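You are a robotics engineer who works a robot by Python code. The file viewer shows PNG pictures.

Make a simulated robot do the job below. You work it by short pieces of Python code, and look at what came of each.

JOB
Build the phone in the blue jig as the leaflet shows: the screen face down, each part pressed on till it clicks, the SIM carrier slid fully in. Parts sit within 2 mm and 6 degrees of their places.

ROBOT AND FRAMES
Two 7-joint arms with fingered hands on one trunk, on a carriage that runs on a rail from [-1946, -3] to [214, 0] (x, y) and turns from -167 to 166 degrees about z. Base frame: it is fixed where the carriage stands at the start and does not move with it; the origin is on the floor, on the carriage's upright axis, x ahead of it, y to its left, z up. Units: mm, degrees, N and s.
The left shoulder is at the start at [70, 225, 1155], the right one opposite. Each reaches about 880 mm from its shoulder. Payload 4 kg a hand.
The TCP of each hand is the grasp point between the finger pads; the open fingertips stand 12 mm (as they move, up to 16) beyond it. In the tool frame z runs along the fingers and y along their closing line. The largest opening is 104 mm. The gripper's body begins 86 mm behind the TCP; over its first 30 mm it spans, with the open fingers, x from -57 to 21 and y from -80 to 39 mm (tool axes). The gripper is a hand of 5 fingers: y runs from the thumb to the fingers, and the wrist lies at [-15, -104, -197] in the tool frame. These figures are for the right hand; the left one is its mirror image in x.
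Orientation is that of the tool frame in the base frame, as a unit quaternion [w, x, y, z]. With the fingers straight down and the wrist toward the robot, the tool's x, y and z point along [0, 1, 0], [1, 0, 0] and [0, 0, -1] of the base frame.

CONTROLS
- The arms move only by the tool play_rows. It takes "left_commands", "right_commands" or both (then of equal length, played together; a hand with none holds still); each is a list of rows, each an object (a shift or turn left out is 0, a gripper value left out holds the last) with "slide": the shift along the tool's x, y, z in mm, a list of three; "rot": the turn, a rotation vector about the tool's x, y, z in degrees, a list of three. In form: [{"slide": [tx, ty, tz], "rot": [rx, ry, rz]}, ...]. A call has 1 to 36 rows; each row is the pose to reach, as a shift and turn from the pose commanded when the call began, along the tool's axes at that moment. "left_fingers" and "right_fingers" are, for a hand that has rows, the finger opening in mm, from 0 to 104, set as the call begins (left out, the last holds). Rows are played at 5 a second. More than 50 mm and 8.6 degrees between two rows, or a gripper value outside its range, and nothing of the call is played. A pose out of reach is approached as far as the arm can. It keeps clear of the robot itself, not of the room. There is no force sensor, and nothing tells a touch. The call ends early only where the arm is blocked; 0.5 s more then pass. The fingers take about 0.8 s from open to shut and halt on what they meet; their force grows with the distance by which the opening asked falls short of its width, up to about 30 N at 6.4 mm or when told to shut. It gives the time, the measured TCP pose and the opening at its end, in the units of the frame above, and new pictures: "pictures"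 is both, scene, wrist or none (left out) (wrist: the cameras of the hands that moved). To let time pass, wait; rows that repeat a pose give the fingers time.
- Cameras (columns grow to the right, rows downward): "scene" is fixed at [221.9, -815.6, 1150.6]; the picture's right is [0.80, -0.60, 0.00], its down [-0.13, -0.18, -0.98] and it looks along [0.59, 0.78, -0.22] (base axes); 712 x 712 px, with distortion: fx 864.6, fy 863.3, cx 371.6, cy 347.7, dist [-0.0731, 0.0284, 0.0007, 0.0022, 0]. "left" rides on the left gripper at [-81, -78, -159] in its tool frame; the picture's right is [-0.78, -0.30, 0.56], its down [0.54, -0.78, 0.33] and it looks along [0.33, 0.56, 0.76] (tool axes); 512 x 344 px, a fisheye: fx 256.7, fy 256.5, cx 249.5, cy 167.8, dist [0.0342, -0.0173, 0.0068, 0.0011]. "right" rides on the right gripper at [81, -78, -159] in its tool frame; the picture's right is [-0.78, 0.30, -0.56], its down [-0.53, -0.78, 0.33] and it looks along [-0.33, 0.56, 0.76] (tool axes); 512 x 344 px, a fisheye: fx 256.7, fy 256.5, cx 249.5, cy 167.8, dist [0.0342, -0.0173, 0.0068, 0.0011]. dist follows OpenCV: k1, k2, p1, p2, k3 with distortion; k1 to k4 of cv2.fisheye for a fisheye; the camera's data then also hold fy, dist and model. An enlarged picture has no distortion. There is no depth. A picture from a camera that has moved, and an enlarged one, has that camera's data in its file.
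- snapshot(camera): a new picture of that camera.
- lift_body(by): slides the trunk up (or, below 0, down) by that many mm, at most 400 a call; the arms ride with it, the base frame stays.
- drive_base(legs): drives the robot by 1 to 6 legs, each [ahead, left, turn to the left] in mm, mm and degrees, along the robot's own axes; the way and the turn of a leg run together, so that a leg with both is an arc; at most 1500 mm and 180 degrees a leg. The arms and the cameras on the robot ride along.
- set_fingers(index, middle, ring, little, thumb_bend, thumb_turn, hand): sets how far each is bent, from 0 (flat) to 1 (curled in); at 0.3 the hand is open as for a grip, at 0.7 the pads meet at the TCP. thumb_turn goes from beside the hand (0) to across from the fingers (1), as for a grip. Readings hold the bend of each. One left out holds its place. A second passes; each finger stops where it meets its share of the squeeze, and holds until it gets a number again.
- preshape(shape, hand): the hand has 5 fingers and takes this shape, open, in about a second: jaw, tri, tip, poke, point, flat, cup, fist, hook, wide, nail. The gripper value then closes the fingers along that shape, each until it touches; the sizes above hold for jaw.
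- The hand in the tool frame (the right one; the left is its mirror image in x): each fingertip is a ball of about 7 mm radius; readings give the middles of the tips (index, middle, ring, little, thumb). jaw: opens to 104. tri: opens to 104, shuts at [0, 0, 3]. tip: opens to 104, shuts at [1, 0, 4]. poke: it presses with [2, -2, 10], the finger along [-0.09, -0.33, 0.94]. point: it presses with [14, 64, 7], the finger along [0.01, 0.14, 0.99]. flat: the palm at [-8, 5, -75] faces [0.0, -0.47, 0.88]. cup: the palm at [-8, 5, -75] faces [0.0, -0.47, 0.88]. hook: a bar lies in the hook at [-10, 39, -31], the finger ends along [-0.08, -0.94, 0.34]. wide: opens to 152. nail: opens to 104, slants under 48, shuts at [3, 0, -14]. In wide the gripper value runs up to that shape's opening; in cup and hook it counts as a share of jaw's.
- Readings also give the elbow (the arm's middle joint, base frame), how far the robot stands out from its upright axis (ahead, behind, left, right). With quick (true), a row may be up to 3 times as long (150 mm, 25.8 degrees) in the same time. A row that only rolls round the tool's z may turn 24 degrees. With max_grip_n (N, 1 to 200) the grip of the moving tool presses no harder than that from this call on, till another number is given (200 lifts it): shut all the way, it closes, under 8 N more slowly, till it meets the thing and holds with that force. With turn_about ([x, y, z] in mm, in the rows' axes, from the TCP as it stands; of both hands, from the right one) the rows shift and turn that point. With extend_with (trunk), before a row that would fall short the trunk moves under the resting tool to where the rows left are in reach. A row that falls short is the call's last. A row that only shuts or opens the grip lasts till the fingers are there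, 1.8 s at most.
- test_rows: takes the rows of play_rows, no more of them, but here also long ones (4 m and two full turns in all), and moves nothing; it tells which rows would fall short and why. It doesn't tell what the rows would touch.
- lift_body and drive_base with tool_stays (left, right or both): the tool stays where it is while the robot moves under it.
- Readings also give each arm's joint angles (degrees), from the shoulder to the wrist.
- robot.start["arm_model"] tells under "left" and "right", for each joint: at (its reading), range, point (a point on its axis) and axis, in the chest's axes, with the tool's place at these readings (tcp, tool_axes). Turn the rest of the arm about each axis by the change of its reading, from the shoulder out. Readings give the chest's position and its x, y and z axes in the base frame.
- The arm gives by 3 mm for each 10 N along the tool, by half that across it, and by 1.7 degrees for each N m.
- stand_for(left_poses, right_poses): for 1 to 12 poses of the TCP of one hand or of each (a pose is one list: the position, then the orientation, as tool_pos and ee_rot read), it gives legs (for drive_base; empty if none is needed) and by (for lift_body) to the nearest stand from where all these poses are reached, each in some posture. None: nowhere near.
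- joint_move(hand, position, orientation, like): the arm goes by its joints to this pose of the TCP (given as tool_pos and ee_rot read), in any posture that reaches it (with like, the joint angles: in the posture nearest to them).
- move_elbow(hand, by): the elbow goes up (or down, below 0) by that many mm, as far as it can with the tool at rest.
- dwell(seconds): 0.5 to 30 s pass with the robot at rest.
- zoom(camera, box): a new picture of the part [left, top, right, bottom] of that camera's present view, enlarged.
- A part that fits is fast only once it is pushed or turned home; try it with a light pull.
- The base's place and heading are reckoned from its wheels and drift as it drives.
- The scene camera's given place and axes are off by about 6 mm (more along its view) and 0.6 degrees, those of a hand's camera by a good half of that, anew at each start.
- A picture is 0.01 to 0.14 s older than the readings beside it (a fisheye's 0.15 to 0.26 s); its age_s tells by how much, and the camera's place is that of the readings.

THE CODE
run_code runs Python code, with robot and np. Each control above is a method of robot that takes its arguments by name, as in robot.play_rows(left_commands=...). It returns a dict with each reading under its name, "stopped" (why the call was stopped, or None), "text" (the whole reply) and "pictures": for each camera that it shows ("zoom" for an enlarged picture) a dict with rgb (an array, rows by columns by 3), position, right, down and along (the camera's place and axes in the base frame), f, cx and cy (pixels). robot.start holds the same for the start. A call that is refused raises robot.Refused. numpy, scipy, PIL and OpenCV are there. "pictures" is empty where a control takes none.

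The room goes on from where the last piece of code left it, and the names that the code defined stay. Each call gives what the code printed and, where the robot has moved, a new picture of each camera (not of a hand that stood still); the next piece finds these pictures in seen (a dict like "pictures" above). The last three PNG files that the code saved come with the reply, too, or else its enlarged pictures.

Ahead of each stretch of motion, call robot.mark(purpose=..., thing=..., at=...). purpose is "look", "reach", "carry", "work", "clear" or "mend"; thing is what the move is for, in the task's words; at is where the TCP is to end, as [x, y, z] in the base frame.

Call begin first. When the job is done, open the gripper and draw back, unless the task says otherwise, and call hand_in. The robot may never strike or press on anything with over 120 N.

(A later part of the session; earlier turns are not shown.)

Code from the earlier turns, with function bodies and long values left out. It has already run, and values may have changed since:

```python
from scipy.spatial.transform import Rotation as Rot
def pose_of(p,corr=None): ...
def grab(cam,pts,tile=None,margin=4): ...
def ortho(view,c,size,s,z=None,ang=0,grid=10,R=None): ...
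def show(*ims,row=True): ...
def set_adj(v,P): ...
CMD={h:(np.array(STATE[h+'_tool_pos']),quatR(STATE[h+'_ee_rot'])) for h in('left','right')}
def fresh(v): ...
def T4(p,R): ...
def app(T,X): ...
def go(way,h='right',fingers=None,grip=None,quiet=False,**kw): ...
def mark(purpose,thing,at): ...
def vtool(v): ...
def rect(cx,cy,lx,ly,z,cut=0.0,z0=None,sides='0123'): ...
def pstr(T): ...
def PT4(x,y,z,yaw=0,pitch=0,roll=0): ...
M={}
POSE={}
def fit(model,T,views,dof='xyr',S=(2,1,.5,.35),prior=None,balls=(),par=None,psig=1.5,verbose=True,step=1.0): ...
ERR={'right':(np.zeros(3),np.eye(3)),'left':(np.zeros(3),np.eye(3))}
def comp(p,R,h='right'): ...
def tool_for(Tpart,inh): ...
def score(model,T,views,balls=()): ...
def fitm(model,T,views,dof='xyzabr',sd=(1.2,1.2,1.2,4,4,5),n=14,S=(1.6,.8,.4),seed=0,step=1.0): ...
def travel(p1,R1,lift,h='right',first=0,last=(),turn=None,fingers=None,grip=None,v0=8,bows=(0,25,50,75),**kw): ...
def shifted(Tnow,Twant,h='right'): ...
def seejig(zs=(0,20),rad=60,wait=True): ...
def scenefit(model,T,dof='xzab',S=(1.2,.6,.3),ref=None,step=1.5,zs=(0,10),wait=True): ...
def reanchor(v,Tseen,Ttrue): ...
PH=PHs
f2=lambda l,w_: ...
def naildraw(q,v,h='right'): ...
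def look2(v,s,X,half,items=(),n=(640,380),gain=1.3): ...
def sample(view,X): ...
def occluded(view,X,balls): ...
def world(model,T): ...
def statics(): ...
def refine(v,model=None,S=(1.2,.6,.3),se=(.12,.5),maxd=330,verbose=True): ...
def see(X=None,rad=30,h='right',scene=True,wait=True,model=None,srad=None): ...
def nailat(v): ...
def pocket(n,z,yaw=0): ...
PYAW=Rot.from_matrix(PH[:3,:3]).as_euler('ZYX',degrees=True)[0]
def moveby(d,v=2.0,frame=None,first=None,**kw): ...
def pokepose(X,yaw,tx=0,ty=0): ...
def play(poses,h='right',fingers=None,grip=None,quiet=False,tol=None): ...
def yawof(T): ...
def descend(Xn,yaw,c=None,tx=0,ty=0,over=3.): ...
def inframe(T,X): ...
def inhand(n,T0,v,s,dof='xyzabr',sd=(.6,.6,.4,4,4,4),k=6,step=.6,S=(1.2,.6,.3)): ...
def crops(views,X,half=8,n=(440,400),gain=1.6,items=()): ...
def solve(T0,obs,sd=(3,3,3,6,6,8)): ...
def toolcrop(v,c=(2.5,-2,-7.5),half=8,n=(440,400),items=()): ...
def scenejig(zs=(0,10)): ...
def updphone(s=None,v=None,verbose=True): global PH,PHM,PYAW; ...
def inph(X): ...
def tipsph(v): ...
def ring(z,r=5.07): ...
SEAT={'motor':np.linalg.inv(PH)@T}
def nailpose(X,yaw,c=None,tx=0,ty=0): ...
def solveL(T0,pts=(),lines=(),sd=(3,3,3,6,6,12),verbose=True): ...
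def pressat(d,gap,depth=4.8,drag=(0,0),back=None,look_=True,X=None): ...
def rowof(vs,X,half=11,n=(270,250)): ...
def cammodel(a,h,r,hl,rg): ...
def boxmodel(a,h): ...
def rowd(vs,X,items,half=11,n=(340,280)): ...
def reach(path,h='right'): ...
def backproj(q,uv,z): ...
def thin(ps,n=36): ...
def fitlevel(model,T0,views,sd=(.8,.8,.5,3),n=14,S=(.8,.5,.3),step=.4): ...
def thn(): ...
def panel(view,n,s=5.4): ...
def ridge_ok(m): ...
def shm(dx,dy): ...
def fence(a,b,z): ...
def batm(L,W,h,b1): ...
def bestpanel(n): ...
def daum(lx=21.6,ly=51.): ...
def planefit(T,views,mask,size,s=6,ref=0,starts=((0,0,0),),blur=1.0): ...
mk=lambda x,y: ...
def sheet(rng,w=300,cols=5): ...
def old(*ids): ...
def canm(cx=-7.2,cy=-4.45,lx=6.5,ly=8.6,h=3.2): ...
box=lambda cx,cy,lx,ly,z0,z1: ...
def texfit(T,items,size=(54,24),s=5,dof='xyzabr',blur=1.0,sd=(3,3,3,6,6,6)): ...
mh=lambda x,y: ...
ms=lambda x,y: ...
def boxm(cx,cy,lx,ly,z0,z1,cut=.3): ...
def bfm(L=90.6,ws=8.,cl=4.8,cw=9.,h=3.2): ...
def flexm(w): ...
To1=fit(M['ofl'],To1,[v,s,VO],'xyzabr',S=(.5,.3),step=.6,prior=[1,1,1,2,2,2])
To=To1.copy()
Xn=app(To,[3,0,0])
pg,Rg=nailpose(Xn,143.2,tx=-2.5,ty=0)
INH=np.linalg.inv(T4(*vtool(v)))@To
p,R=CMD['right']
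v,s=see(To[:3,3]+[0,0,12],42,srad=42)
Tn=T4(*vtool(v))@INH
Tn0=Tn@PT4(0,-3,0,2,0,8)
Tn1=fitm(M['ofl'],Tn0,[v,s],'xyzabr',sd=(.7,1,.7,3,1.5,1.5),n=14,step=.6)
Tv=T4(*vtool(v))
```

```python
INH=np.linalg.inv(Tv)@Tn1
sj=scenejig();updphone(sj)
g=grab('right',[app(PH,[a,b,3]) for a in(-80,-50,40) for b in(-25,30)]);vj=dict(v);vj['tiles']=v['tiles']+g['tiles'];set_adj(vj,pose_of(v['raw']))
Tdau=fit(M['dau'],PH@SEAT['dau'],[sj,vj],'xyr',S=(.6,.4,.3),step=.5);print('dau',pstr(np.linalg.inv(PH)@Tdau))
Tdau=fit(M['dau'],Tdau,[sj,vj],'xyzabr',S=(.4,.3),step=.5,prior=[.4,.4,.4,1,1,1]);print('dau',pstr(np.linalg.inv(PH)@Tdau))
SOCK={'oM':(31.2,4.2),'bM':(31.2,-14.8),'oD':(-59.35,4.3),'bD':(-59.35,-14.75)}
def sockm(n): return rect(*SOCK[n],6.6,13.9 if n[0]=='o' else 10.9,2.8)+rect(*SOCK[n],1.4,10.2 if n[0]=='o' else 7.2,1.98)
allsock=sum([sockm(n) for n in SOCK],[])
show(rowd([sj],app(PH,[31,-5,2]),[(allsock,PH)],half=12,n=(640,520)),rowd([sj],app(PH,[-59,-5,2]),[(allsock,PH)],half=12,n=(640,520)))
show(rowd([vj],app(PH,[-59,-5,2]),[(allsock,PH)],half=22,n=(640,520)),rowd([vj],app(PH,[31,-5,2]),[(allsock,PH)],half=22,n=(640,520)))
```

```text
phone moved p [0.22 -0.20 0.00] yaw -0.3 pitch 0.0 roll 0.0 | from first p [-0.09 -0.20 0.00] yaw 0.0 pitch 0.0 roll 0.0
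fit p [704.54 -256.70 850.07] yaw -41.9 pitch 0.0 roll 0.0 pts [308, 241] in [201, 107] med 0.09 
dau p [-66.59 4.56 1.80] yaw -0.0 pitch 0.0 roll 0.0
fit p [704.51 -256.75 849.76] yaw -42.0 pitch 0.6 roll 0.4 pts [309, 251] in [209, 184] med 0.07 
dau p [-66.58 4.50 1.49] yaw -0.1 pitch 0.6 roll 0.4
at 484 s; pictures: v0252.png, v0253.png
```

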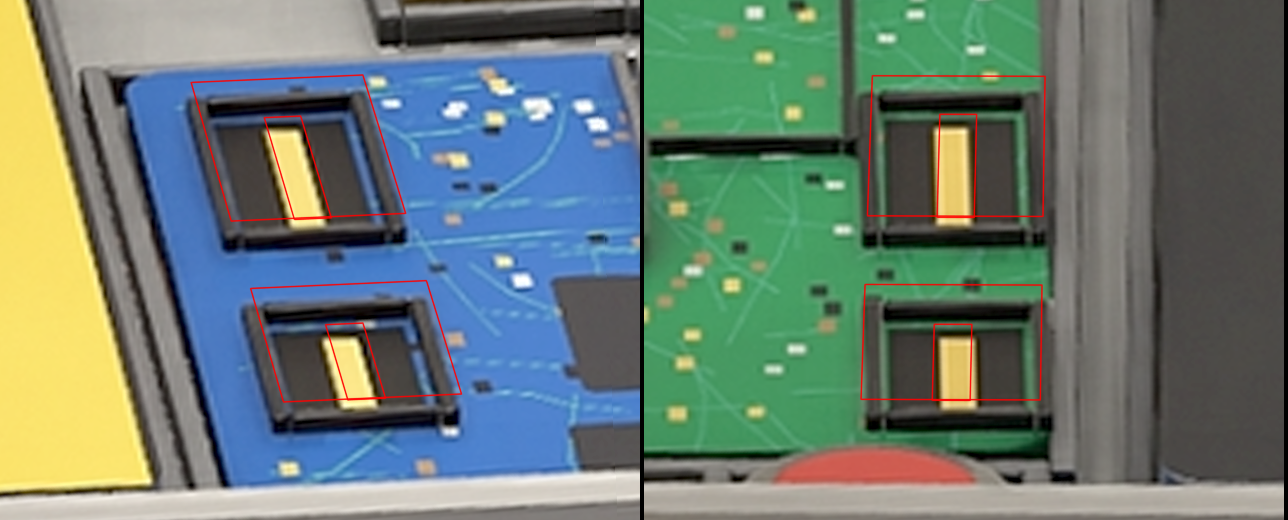

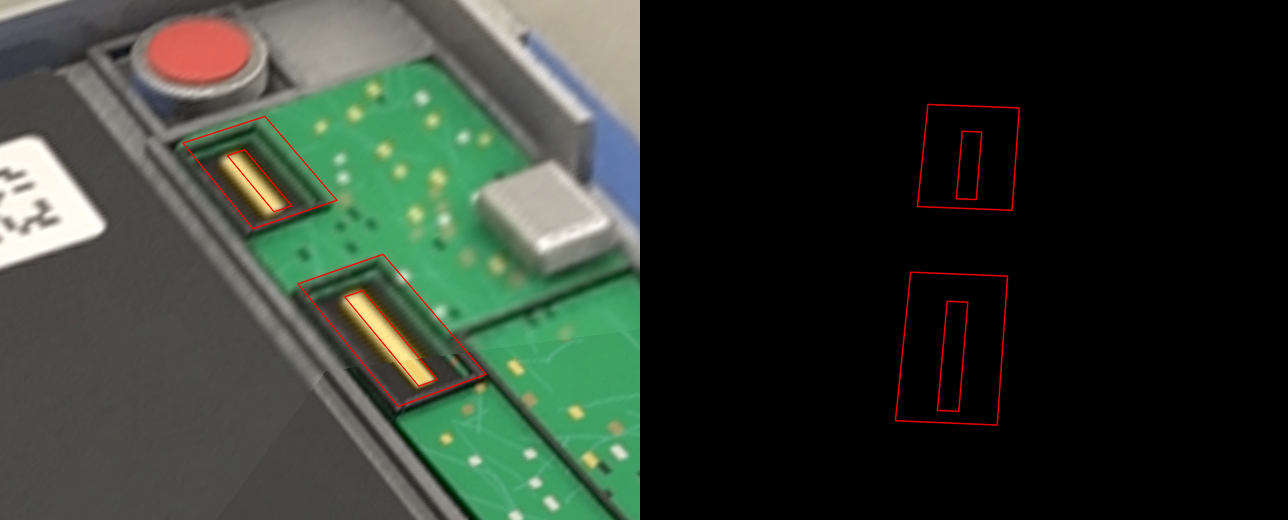

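```python
SEAT['dau']=PT4(-66.8,4.5,1.5)
SOCK={'oM':(31.05,4.45),'bM':(31.05,-14.6),'oD':(-59.4,4.45),'bD':(-59.4,-14.6)}
def sockm(n): return rect(*SOCK[n],6.6,13.9 if n[0]=='o' else 10.9,2.35)+rect(*SOCK[n],1.4,10.2 if n[0]=='o' else 7.2,1.55)
allsock=sum([sockm(n) for n in SOCK],[])
# flex +x points to tool -x, i.e. to the phone's top
Tw=PH@PT4(-14.2,4.15,10.5,0,0,5.5)
pt,Rt=tool_for(Tw,INH);print(np.degrees(np.arctan2(Rt[1,1],Rt[0,1])),Rt[:,2])
mark('carry','orange flex',pt-[0,0,4])
ERR['right']=(np.array([-.6,-.3,-.9]),np.eye(3))
travel(*comp(pt+[0,0,8],Rt),882,last=[comp(pt,Rt)+(4,)],vmax=26,wmax=6.5)
v,s=see(Tw[:3,3],42,srad=46)
updphone(s)
Tn=T4(*vtool(v))@INH
Tn1=fitm(M['ofl'],Tn,[v,s],'xyzabr',sd=(.5,.7,.5,2,1.5,1.5),n=10,step=.6)
for T in(Tn,Tn1): print(pstr(np.linalg.inv(PH)@T))
look2(v,s,Tn[:3,3],54,items=[(M['ofl'],Tn1),(allsock,PH)],n=(680,500),gain=1.2)
```

```text
45.68075011678796 [-0.04 -0.02 -1.  ]
t 488.1 right at [ 748.7 -292.9  850.8] err [-1.01  0.9  -0.35] rot err [ 0.02 -0.03  0.04] w 0.1 tips [3.7, 3.2, -14.4] [2.2, -7.9, -16.1]
edges 641 in 390 marks 24 e [-0.03 -0.03  0.03  0.4  -1.26 -0.78]
tool [ 748.96 -293.81  850.13] err [-0.75 -0.02 -1.02] rot [-0.04 -0.08  0.08] w 0.1 [[3.7, 3.2, -14.4], [2.2, -7.9, -16.1]]
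phone moved p [-0.01 -0.10 0.00] yaw -0.1 pitch 0.0 roll 0.0 | from first p [-0.10 -0.30 0.00] yaw -0.1 pitch 0.0 roll 0.0
scores [139, 112, 109, 105, 104]
fit p [744.13 -292.01 858.56] yaw -36.3 pitch 2.4 roll 20.9 pts [74, 253] in [56, 177] med 0.05 
p [-14.51 4.34 10.37] yaw 0.2 pitch -0.1 roll 5.5
p [-13.54 4.83 10.29] yaw 5.6 pitch 2.4 roll 20.9
at 489 s; pictures: scene, right, v0254.png
```

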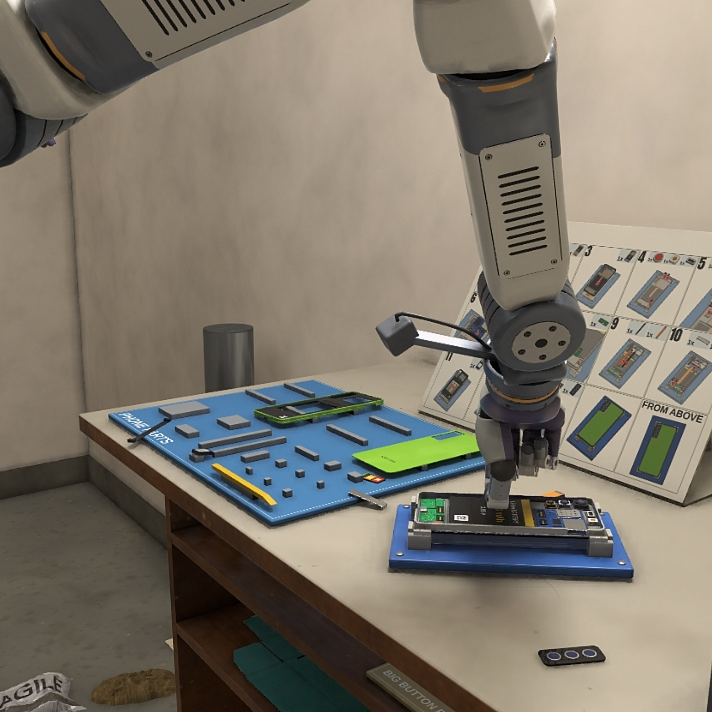

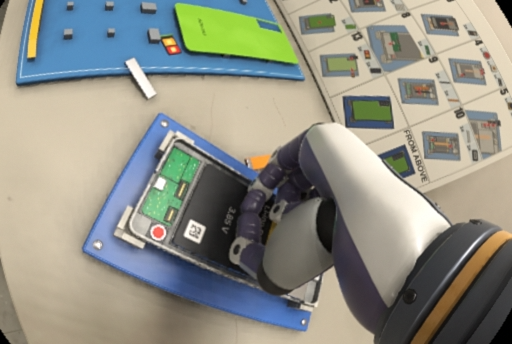

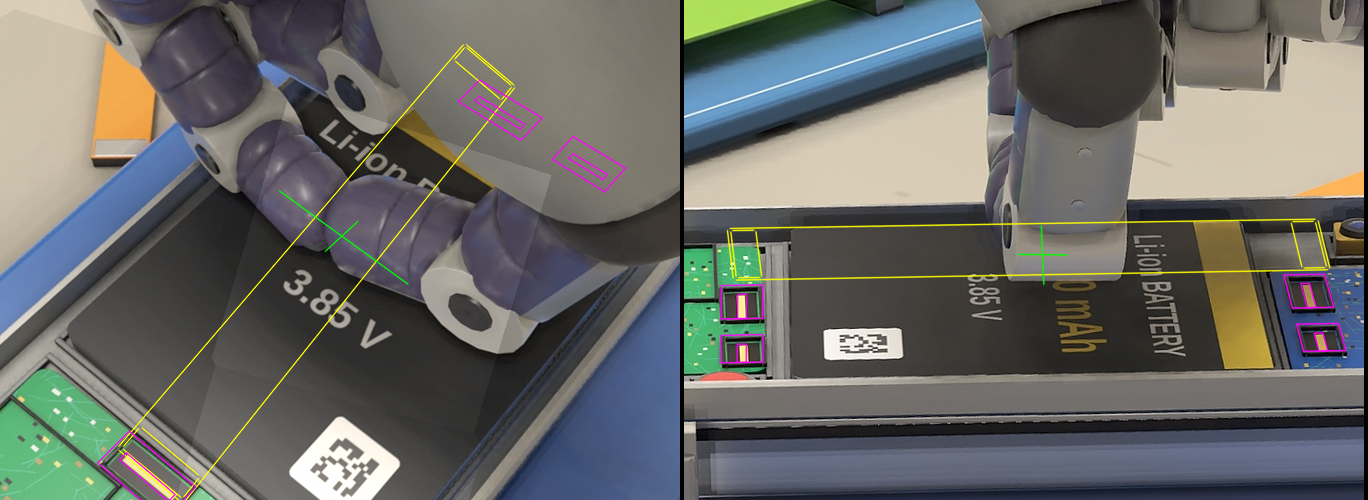

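```python
Xf=np.array([830,-255,822.])
sf=fresh(grab('scene',[Xf+[a,b,c] for a in(-60,60) for b in(-50,50) for c in(0,8)]))
g=grab('right',[Xf+[a,b,0] for a in(-60,40) for b in(-30,50)]);vf=dict(v);vf['tiles']=v['tiles']+g['tiles'];set_adj(vf,pose_of(v['raw']))
show(ortho(vf,[830,-250,822.4],(140,160),4,grid=10),ortho(sf,[830,-250,822.4],(140,160),4,grid=10))
```

```text
at 489 s; pictures: v0255.png
```

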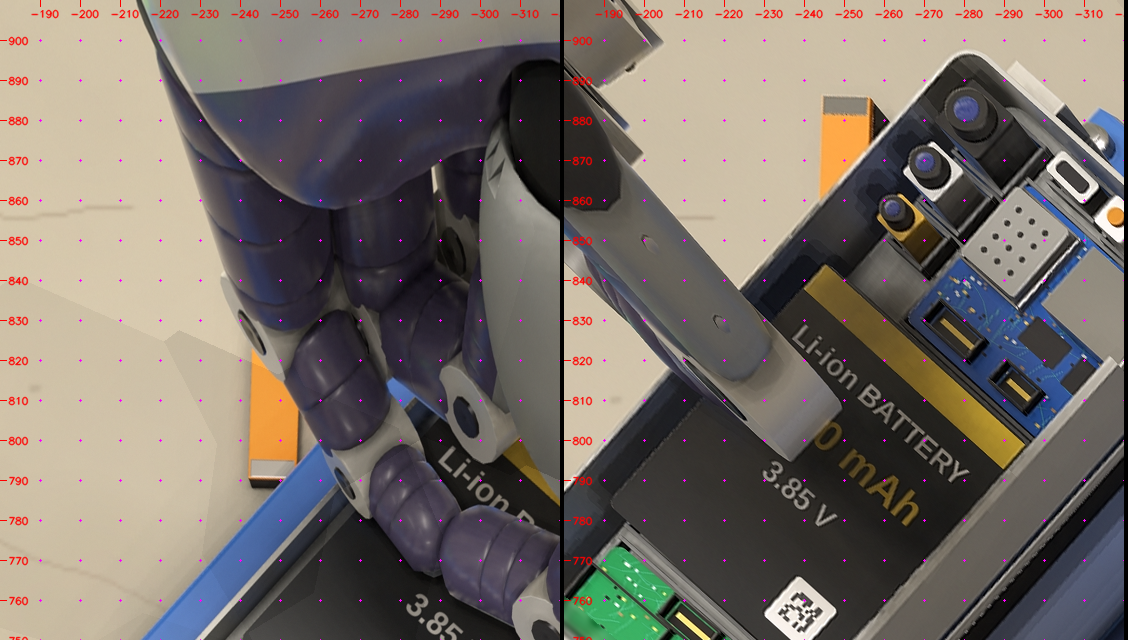

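```python
To=PT4(838.3,-249.2,822.4,-1.2)
To=fit(M['ofl'],To,[vf,sf],'xyr',S=(1,.5,.3),step=.6)
Xn=app(To,[45.2,0,-1.7]);pg,Rg=nailpose(Xn,yawof(To)+90,tx=-1.5)
mark('mend','orange flex',pg)
ERR['right']=(np.array([-.3,.3,-.7]),np.eye(3))
travel(*comp(pg+[0,0,30],Rg),878,first=6,last=[comp(pg+[0,0,7],Rg)+(9,)],fingers=13)
v,s=see(To[:3,3],46,srad=46)
To1=fit(M['ofl'],To,[v,s],'xyr',S=(1,.5,.3),step=.6)
print('nail in flex',app(np.linalg.inv(To1),nailat(v)))
look2(v,s,app(To,[15,0,0]),52,items=[(M['ofl'],To1)],n=(680,500),gain=1.1)
```

```text
fit p [838.35 -249.26 822.40] yaw -1.5 pitch 0.0 roll 0.0 pts [110, 245] in [93, 147] med 0.07 
t 491.3 right at [ 887.  -251.8  821.8] err [ 0.34 -1.73  0.08] rot err [-0.12  0.02  0.05] w 12.9 tips [3.1, 14.4, -12.7] [3.0, -15.5, -15.2]
edges 658 in 395 marks 19 e [ 0.08 -0.09  0.02 -0.05  0.81 -0.24]
tool [ 886.94 -250.64  821.15] err [ 0.29 -0.56 -0.57] rot [-0.08 -0.06  0.03] w 12.9 [[3.1, 14.4, -12.7], [3.0, -15.5, -15.2]]
fit p [837.76 -249.37 822.40] yaw -1.8 pitch 0.0 roll 0.0 pts [404, 245] in [326, 93] med 0.04 
nail in flex [46.4  -0.49  5.43]
at 492 s; pictures: scene, right, v0256.png
```

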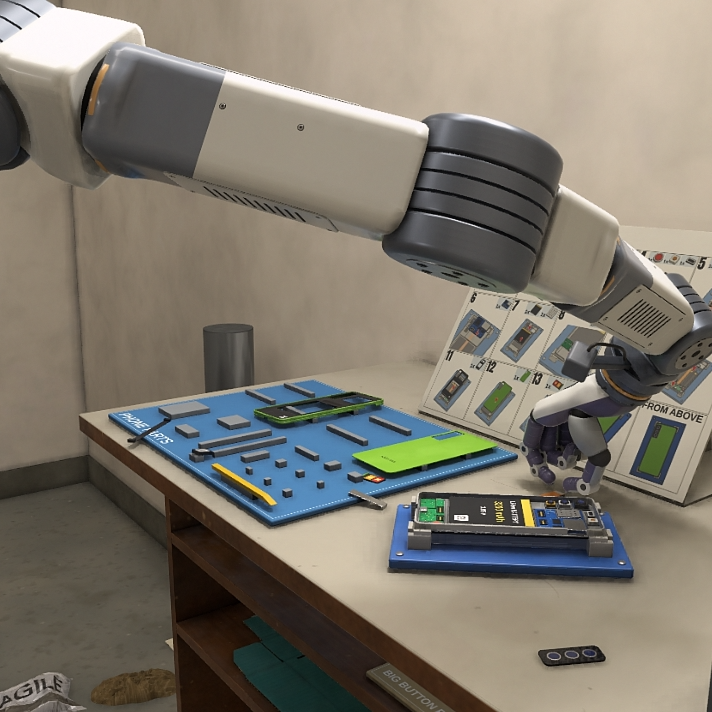

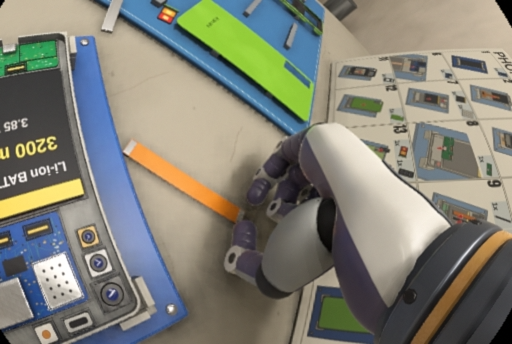

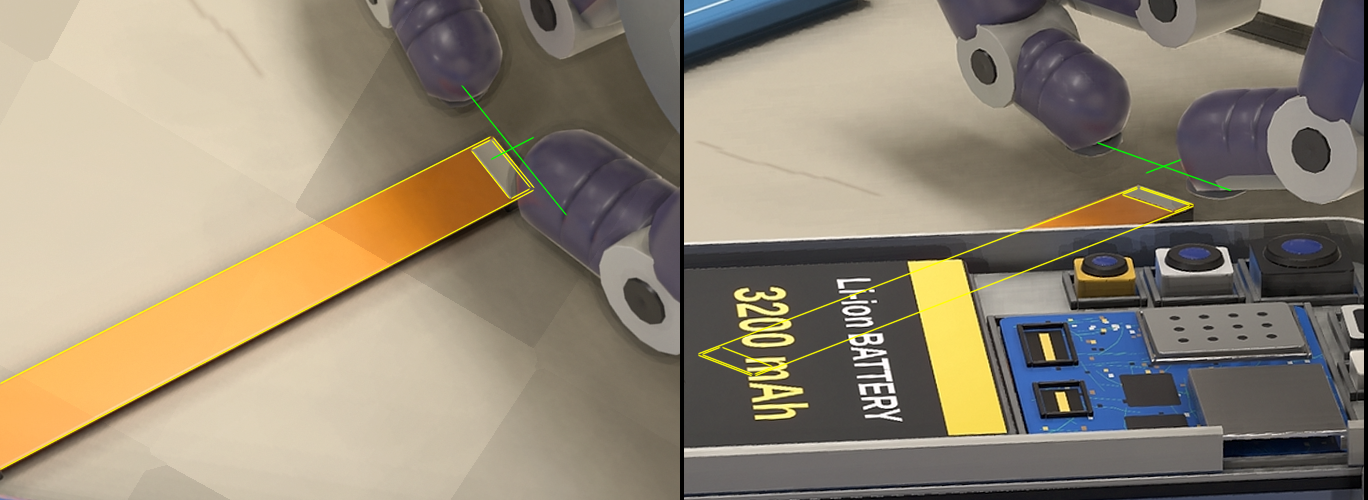

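```python
To=To1.copy();POSE['ofl']=To
Xn=app(To,[45.4,.5,-1.5]);pg,Rg=nailpose(Xn,yawof(To)+90,tx=-1.5)
go([comp(pg+[0,0,3],Rg)+(3,),comp(pg,Rg)+(1.6,)],quiet=True)
v,s=see(Xn,22)
To1=fit(M['ofl'],To,[v],'xyr',S=(.6,.3),step=.5)
print('nail in flex',app(np.linalg.inv(To1),nailat(v)))
look2(v,s,Xn,18,items=[(M['ofl'],To1)],n=(680,420),gain=1.3)
```

```text
edges 623 in 371 marks 19 e [-0.03 -0.05 -0.06  0.58 -0.51 -0.64]
tool [ 885.98 -250.12  813.86] err [ 0.3  -1.06 -0.92] rot [-0.2  -0.13 -0.16] w 12.9 [[3.1, 14.4, -12.7], [3.0, -15.5, -15.2]]
fit p [837.84 -249.28 822.40] yaw -1.7 pitch 0.0 roll 0.0 pts [478] in [396] med 0.03 
nail in flex [45.33 -0.13 -1.86]
at 494 s; pictures: scene, right, v0257.png
```

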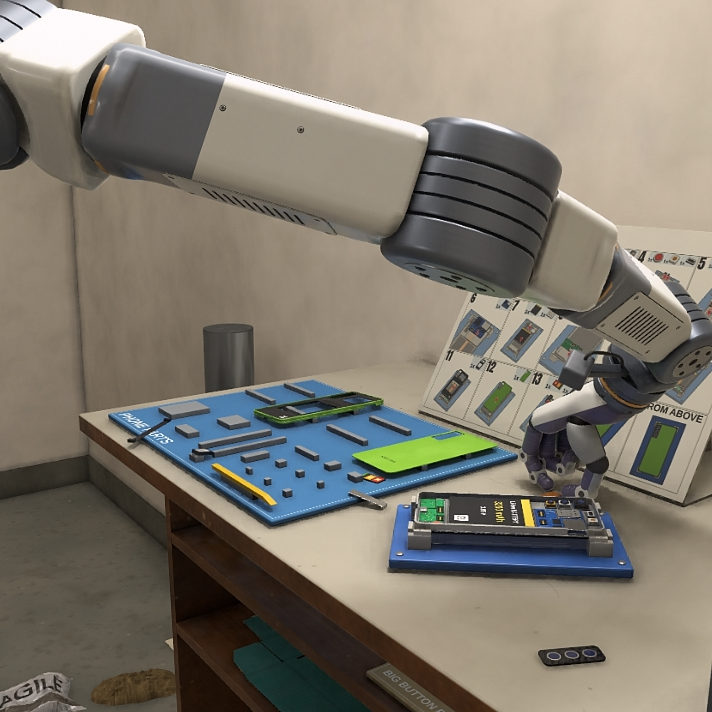

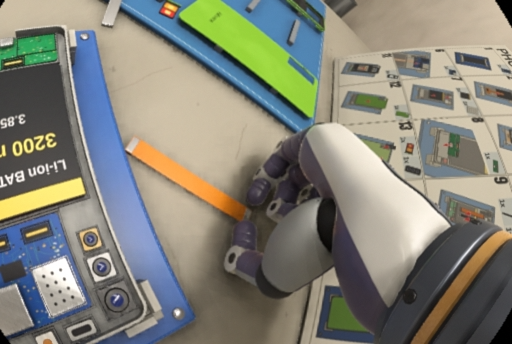

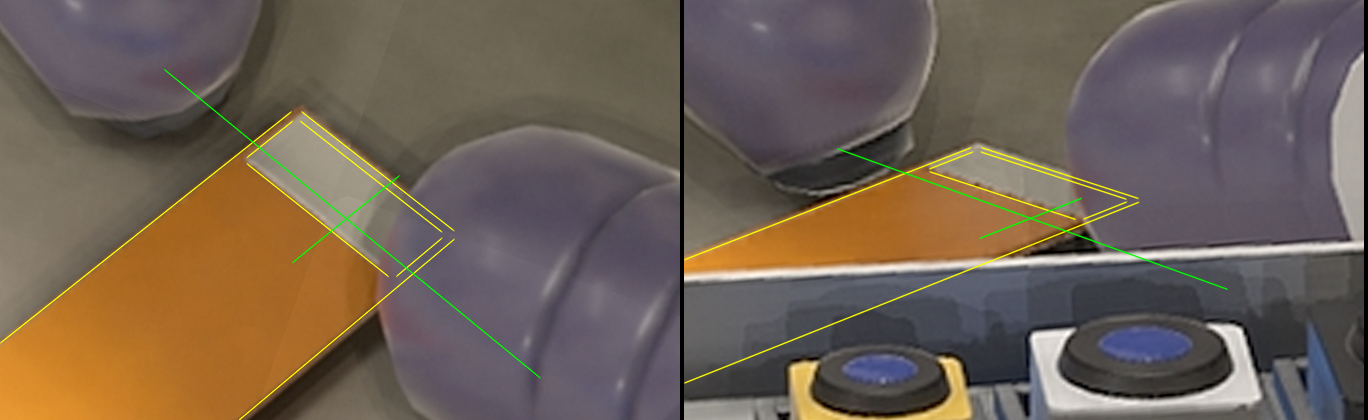

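```python
INH=np.linalg.inv(T4(*vtool(v)))@To1
play([CMD['right']]*3,fingers=0,grip=4)
mark('carry','orange flex',app(PH,[34,4.4,-2]))
p,R=CMD['right'];go([(p+[0,0,3],R,1.5),(p+[2,2,12],R,4.5)],quiet=True)
v,s=see(To[:3,3]+[0,0,12],46,srad=46)
Tn=T4(*vtool(v))@INH
look2(v,s,app(Tn,[5,0,0]),56,items=[(M['ofl'],Tn)],n=(680,500),gain=1.1)
look2(v,s,nailat(v),14,items=[(M['ofl'],Tn)],n=(680,400),gain=1.3)
```

```text
t 494.9 right at [ 885.2 -249.9  815.1] err [-0.49 -0.84  0.32] rot err [-0.2  -0.03 -0.1 ] w 5.9 tips [4.6, 8.4, -12.7] [3.2, -12.8, -14.7]
edges 661 in 423 marks 18 e [-0.01 -0.12 -0.06 -0.18 -0.59 -0.67]
tool [ 888.03 -247.8   825.78] err [ 0.34 -0.74 -1.01] rot [-0.19 -0.16 -0.17] w 6.0 [[4.6, 8.4, -12.7], [3.2, -12.8, -14.7]]
at 497 s; pictures: scene, right, v0258.png, v0259.png
```

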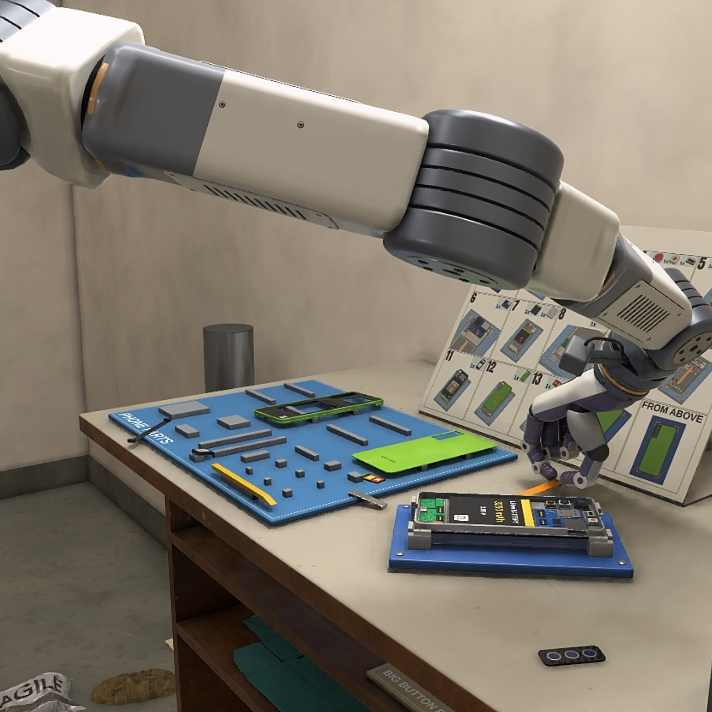

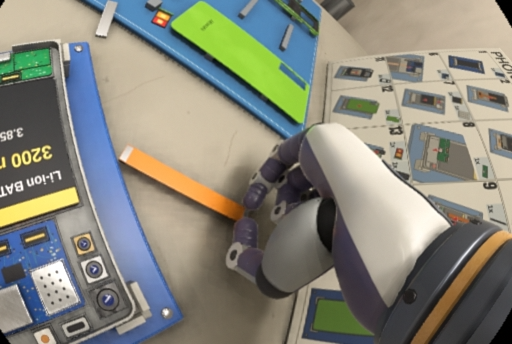

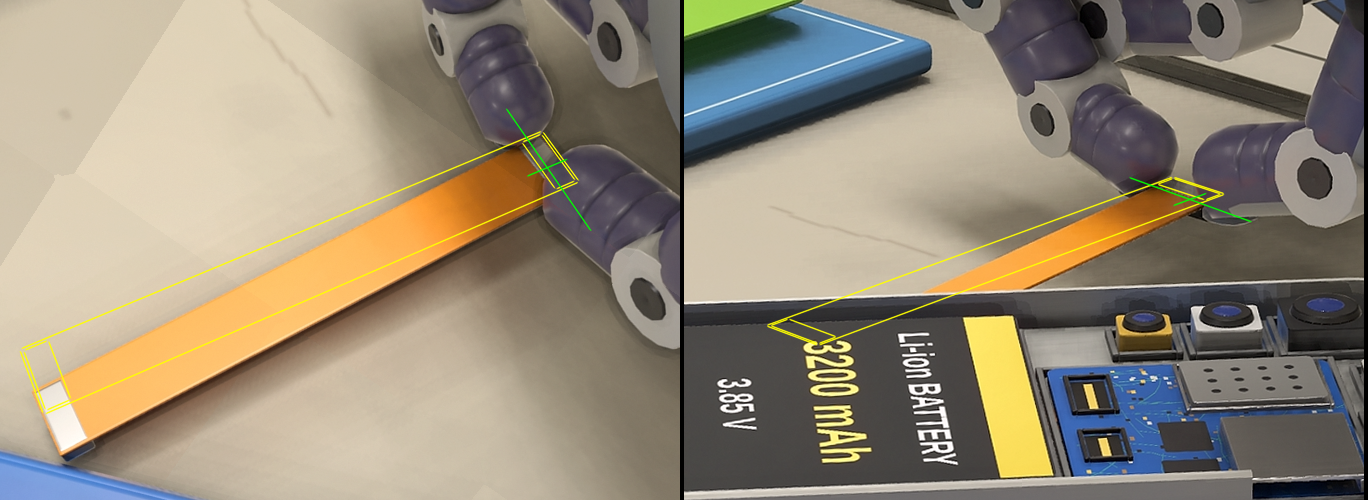

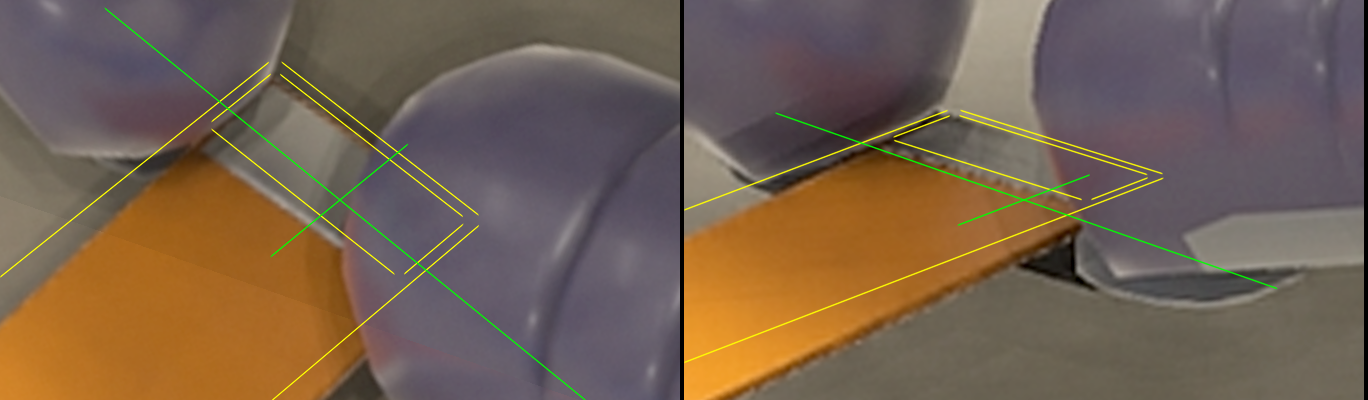

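```python
M['ofl']=rect(0,0,95.8,12,0,cut=.4)+rect(45.35,0,4.2,11,0,cut=.3)+rect(-45.35,0,4.2,11,0,cut=.3)
def about(T,c,yaw=0,pitch=0,roll=0,d=(0,0,0)): return T@PT4(*(np.array(c,float)+d),yaw,pitch,roll)@PT4(*(-np.array(c,float)))
def fitflex(m,Tn,views,c=(45.3,0,-1.6),pit=(0,-3,-6,-9),yaws=(0,3,-3),d=(0,-.5,-.2)):
    best=[]
    for a in pit:
        for b in yaws:
            T1=fit(m,about(Tn,c,b,a,0,d),views,'xyzabr',S=(2,1,.5,.35),step=.8,verbose=False,prior=[2,2,3,3,5,5]);best.append((score(m,T1,views),T1))
    best.sort(key=lambda b:-b[0]);print([round(b[0]) for b in best[:5]]);return fit(m,best[0][1],views,'xyzabr',S=(.4,.3),step=.5)
Tn1=fitflex(M['ofl'],Tn,[v,s])
print('in hand',pstr(np.linalg.inv(Tn)@Tn1),'ends',app(Tn1,[[45.3,0,0],[-45.3,0,0]]))
look2(v,s,app(Tn,[5,0,0]),56,items=[(M['ofl']+box(-45.3,0,5,12,-3.3,0),Tn1)],n=(680,500),gain=1.1)
```

```text
[309, 304, 300, 295, 262]
fit p [839.28 -250.26 832.88] yaw 1.5 pitch -2.1 roll 0.2 pts [441, 339] in [352, 257] med 0.03 
in hand p [-0.50 -3.32 -1.41] yaw 3.2 pitch -2.0 roll 0.2 ends [[ 884.53 -249.11  834.5 ]
 [ 794.02 -251.41  831.26]]
at 497 s; pictures: v0260.png
```

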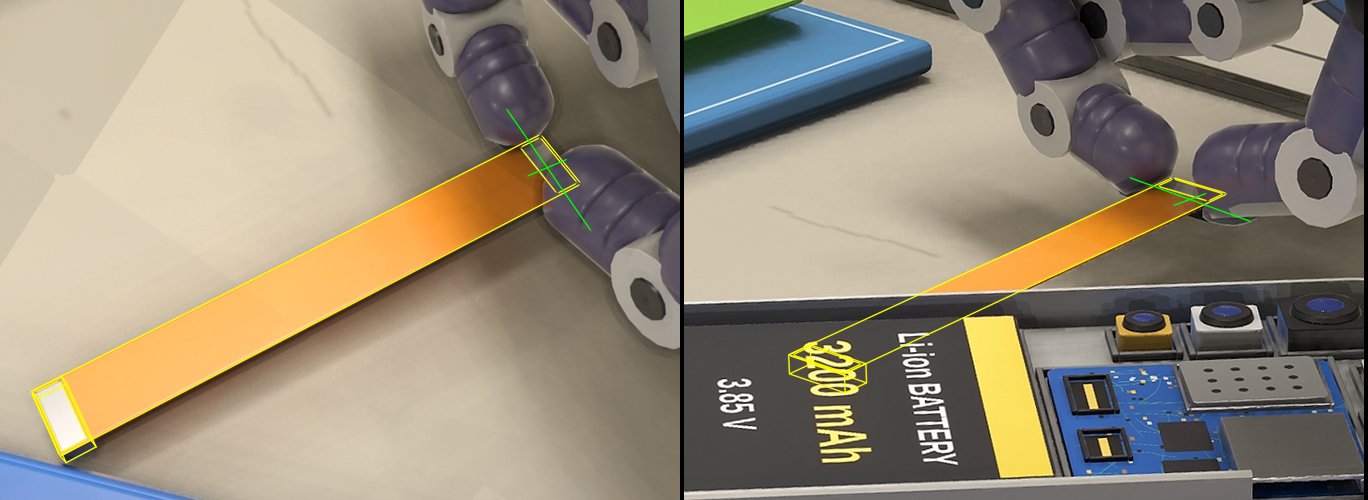

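```python
INH=np.linalg.inv(T4(*vtool(v)))@Tn1
Tw=about(PH@PT4(-14.2,4.45,12.5),(45.3,0,0),0,3.0)
pt,Rt=tool_for(Tw,INH);print(np.degrees(np.arctan2(Rt[1,1],Rt[0,1])),Rt[:,2],app(np.linalg.inv(PH)@Tw,[[45.3,0,0],[-45.3,0,0]]))
mark('carry','orange flex',pt-[0,0,6])
ERR['right']=(np.array([-.6,-.3,-.9]),np.eye(3))
travel(*comp(pt+[0,0,6],Rt),872,first=20,v0=12,last=[comp(pt,Rt)+(4,)],vmax=24,wmax=6)
v,s=see(Tw[:3,3],44,srad=48)
Tn=T4(*vtool(v))@INH
Tn1=fitflex(M['ofl'],Tn,[v,s],pit=(0,-2,-4,-7),yaws=(0,2,-2),d=(0,0,0))
for T in(Tn,Tn1): print(pstr(np.linalg.inv(PH)@T),app(np.linalg.inv(PH)@T,[[45.3,0,0],[-45.3,0,0]]))
look2(v,s,Tn[:3,3],56,items=[(M['ofl'],Tn1),(allsock,PH)],n=(680,500),gain=1.2)
```

```text
44.432205214454534 [-0.05  0.07 -1.  ] [[ 31.1    4.45  12.5 ]
 [-59.38   4.45  17.24]]
t 499.8 right at [ 779.1 -322.1  853.7] err [-1.39  0.71  1.03] rot err [ 0.23 -0.04 -0.17] w 5.9 tips [2.3, 9.0, -13.0] [3.2, -12.8, -14.7]
edges 875 in 599 marks 24 e [ 0.02 -0.06 -0.04 -0.22 -0.58 -1.26]
tool [ 778.84 -322.59  851.96] err [-1.65  0.22 -0.71] rot [ 0.17 -0.01  0.04] w 5.9 [[2.3, 9.0, -13.0], [3.2, -12.8, -14.7]]
[379, 379, 379, 266, 230]
fit p [742.90 -290.99 858.86] yaw -43.3 pitch -2.6 roll 1.9 pts [450, 415] in [403, 395] med 0.03 
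p [-15.25 4.07 15.15] yaw 0.0 pitch 3.1 roll 0.1 [[ 29.99   4.11  12.7 ]
 [-60.48   4.04  17.6 ]]
p [-15.14 4.76 10.59] yaw -1.3 pitch -2.6 roll 1.9 [[ 30.11   3.7   12.63]
 [-60.38   5.83   8.54]]
at 500 s; pictures: scene, right, v0261.png
```

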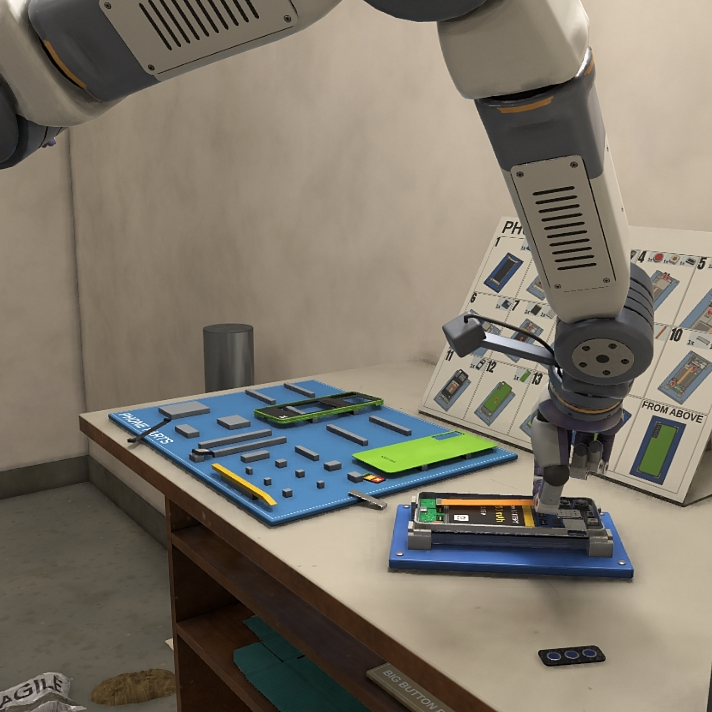

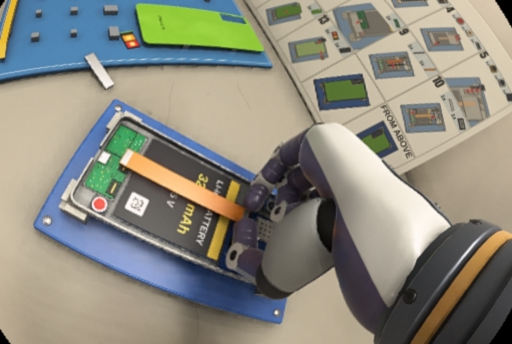

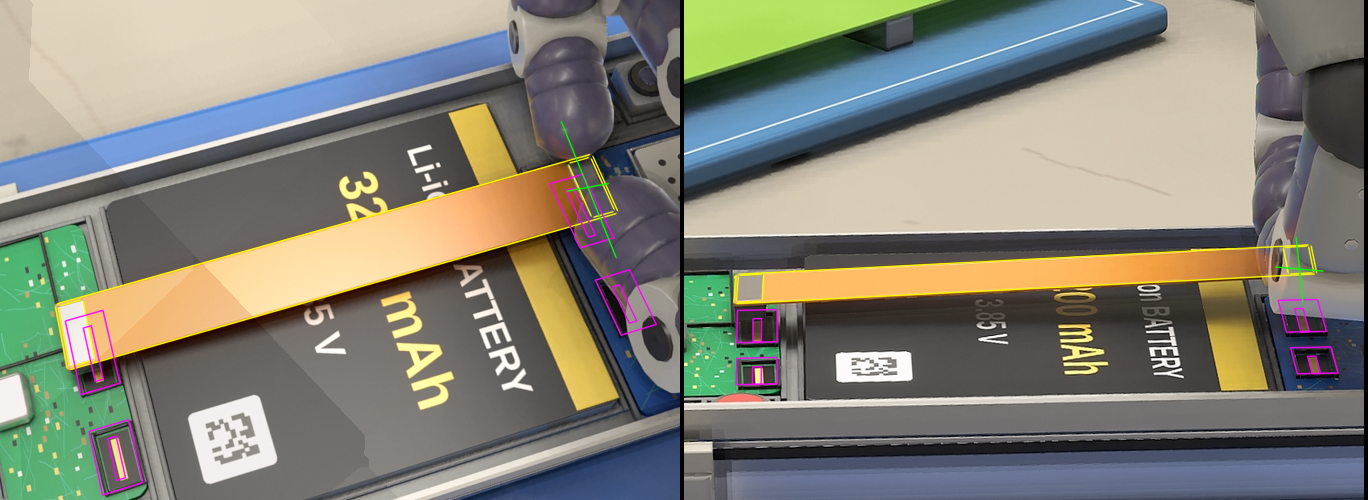

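```python
def ends(T): return app(np.linalg.inv(PH)@T,[[45.3,0,0],[-45.3,0,0]])
def flexmove(Tn,y,z,roll=0,x=31.1,dpitch=0):
    """shift and yaw the tool so that the held end comes to (x,y,z) and the strip runs along the phone"""
    L=np.linalg.inv(PH)@Tn;e=Rot.from_matrix(L[:3,:3]).as_euler('ZYX',degrees=True)
    Tw=PH@PT4(x,y,z,0,e[1]+dpitch,roll)@PT4(-45.3,0,0);return shifted(Tn,Tw)
INH=np.linalg.inv(T4(*vtool(v)))@Tn1
go([flexmove(Tn1,4.45,10.,1,dpitch=1.5)+(1.8,),flexmove(Tn1,4.45,7.0,1,dpitch=2.5)+(1.6,)],quiet=True)
v,s=see(Tw[:3,3],44,srad=48);updphone(s)
Tn=T4(*vtool(v))@INH
Tn1=fitflex(M['ofl'],Tn,[v,s],pit=(0,-1),yaws=(0,1,-1),d=(0,0,0))
for T in(Tn,Tn1): print(pstr(np.linalg.inv(PH)@T),ends(T))
look2(v,s,app(PH,[-59,2,3]),14,items=[(M['ofl']+box(-45.35,0,5,12,-3.3,0),Tn1),(allsock,PH)],n=(680,440),gain=1.4)
look2(v,s,app(PH,[31,2,3]),16,items=[(M['ofl']+box(45.35,0,5,12,-3.3,0),Tn1),(allsock,PH)],n=(680,440),gain=1.4)
```

```text
edges 856 in 551 marks 26 e [ 0.06 -0.04  0.03 -0.26  0.05 -1.55]
tool [ 779.55 -323.06  846.2 ] err [-1.84 -0.4  -0.63] rot [-0.22 -0.01 -0.05] w 5.9 [[2.3, 9.0, -13.0], [3.2, -12.8, -14.7]]
phone moved p [0.29 0.07 0.00] yaw 0.1 pitch 0.0 roll 0.0 | from first p [0.19 -0.23 0.00] yaw 0.1 pitch 0.0 roll 0.0
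[389, 389, 389, 389, 389]
fit p [743.33 -292.44 854.73] yaw -41.9 pitch -0.6 roll 0.6 pts [447, 417] in [396, 381] med 0.02 
p [-14.24 3.97 6.73] yaw -0.2 pitch -0.3 roll 0.7 [[ 31.05   3.81   7.  ]
 [-59.54   4.13   6.45]]
p [-14.14 3.94 6.46] yaw -0.0 pitch -0.6 roll 0.6 [[ 31.16   3.92   6.95]
 [-59.43   3.95   5.97]]
at 502 s; pictures: scene, right, v0262.png, v0263.png
```

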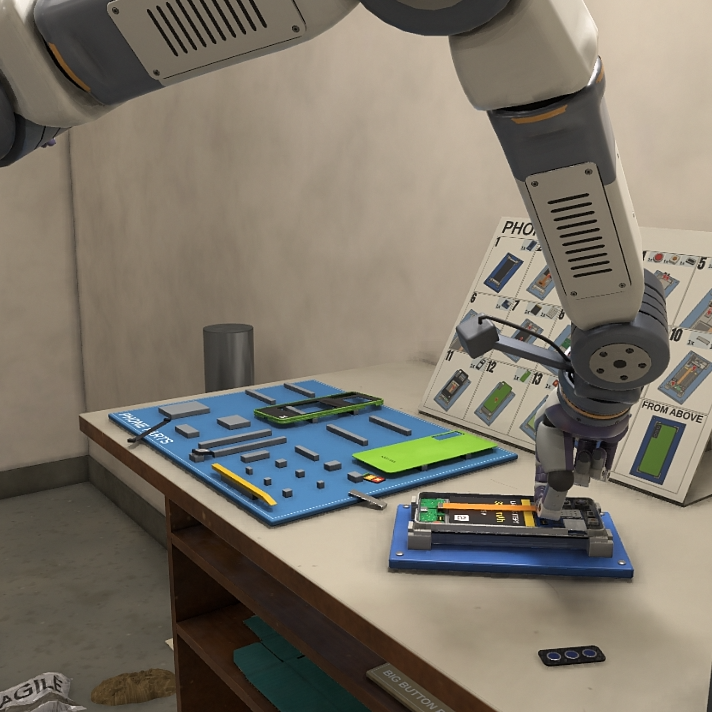

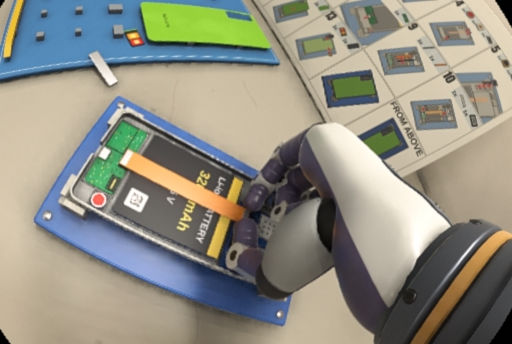

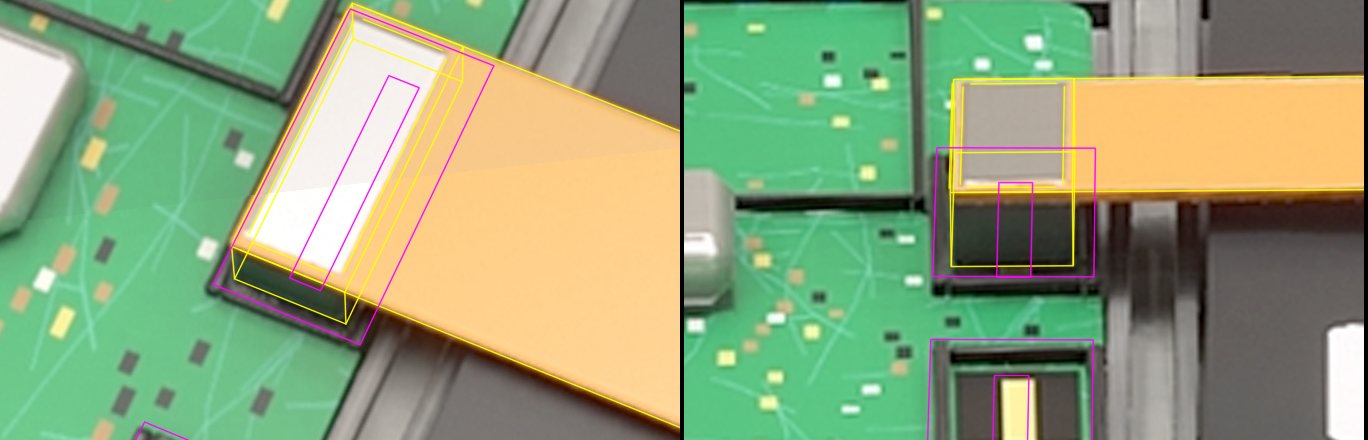

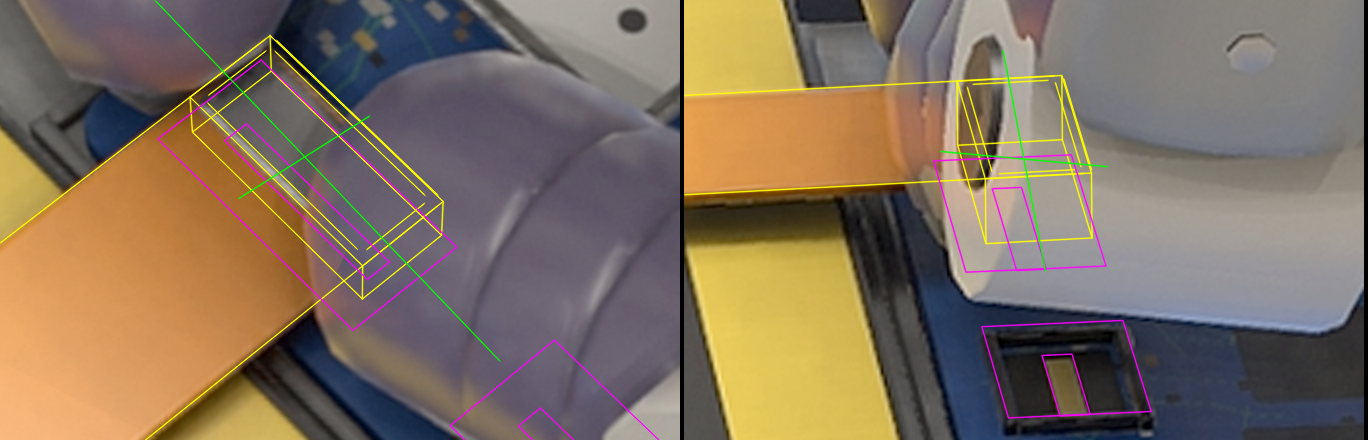

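```python
moveby([0,.25,-.8],1.2)
play([CMD['right']]*3,fingers=11,quiet=True)
Xp=app(PH,[-14.2,4.1,11.]);pp,Rp_=nailpose(Xp,PYAW+90,thn(),tx=-4.5,ty=0)
mark('work','orange flex',pp-[0,0,6])
p,R=CMD['right'];ERR['right']=(np.array([-1.,.3,-.9]),np.eye(3))
go([(p+[0,0,3],R,2),(p+[0,0,7]-PH[:3,0]*3,R,4),comp(pp+[0,0,2]+PH[:3,0]*6,Rp_)+(14,),comp(pp,Rp_)+(4,)],quiet=True)
v,s=see(Tw[:3,3],44,srad=48);updphone(s)
Tn1=fitflex(M['ofl'],PH@PT4(-14.15,4.1,5.9),[v,s],pit=(0,),yaws=(0,1,-1),d=(0,0,0))
pv,Rv=vtool(v);print(pstr(np.linalg.inv(PH)@Tn1),ends(Tn1),'thumb nail',inph(pv+Rv@thn()))
show(rowd([s],app(PH,[-59,2,3]),[],half=12,n=(560,420)),rowd([s],app(PH,[31,2,3]),[],half=12,n=(560,420)))
look2(v,s,Tn[:3,3],56,items=[(M['ofl'],Tn1)],n=(680,440),gain=1.2)
```

```text
edges 729 in 454 marks 31 e [-0.   -0.15 -0.08 -0.74 -1.06 -0.27]
tool [ 754.51 -285.21  853.  ] err [-0.2  -0.56 -1.45] rot [-0.12  0.09  0.02] w 11.6 [[2.9, 13.2, -12.7], [3.6, -14.1, -15.2]]
phone moved p [0.40 0.02 0.00] yaw -0.1 pitch 0.0 roll 0.0 | from first p [0.59 -0.21 0.00] yaw 0.0 pitch 0.0 roll 0.0
[288, 288, 288]
fit p [743.86 -292.63 854.43] yaw -40.9 pitch -0.1 roll 0.7 pts [267, 487] in [236, 328] med 0.05 
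p [-14.01 4.12 6.16] yaw 1.0 pitch -0.1 roll 0.7 [[ 31.28   4.9    6.23]
 [-59.31   3.34   6.09]] thumb nail [-13.43   3.98  10.48]
at 507 s; pictures: scene, right, v0264.png, v0265.png
```

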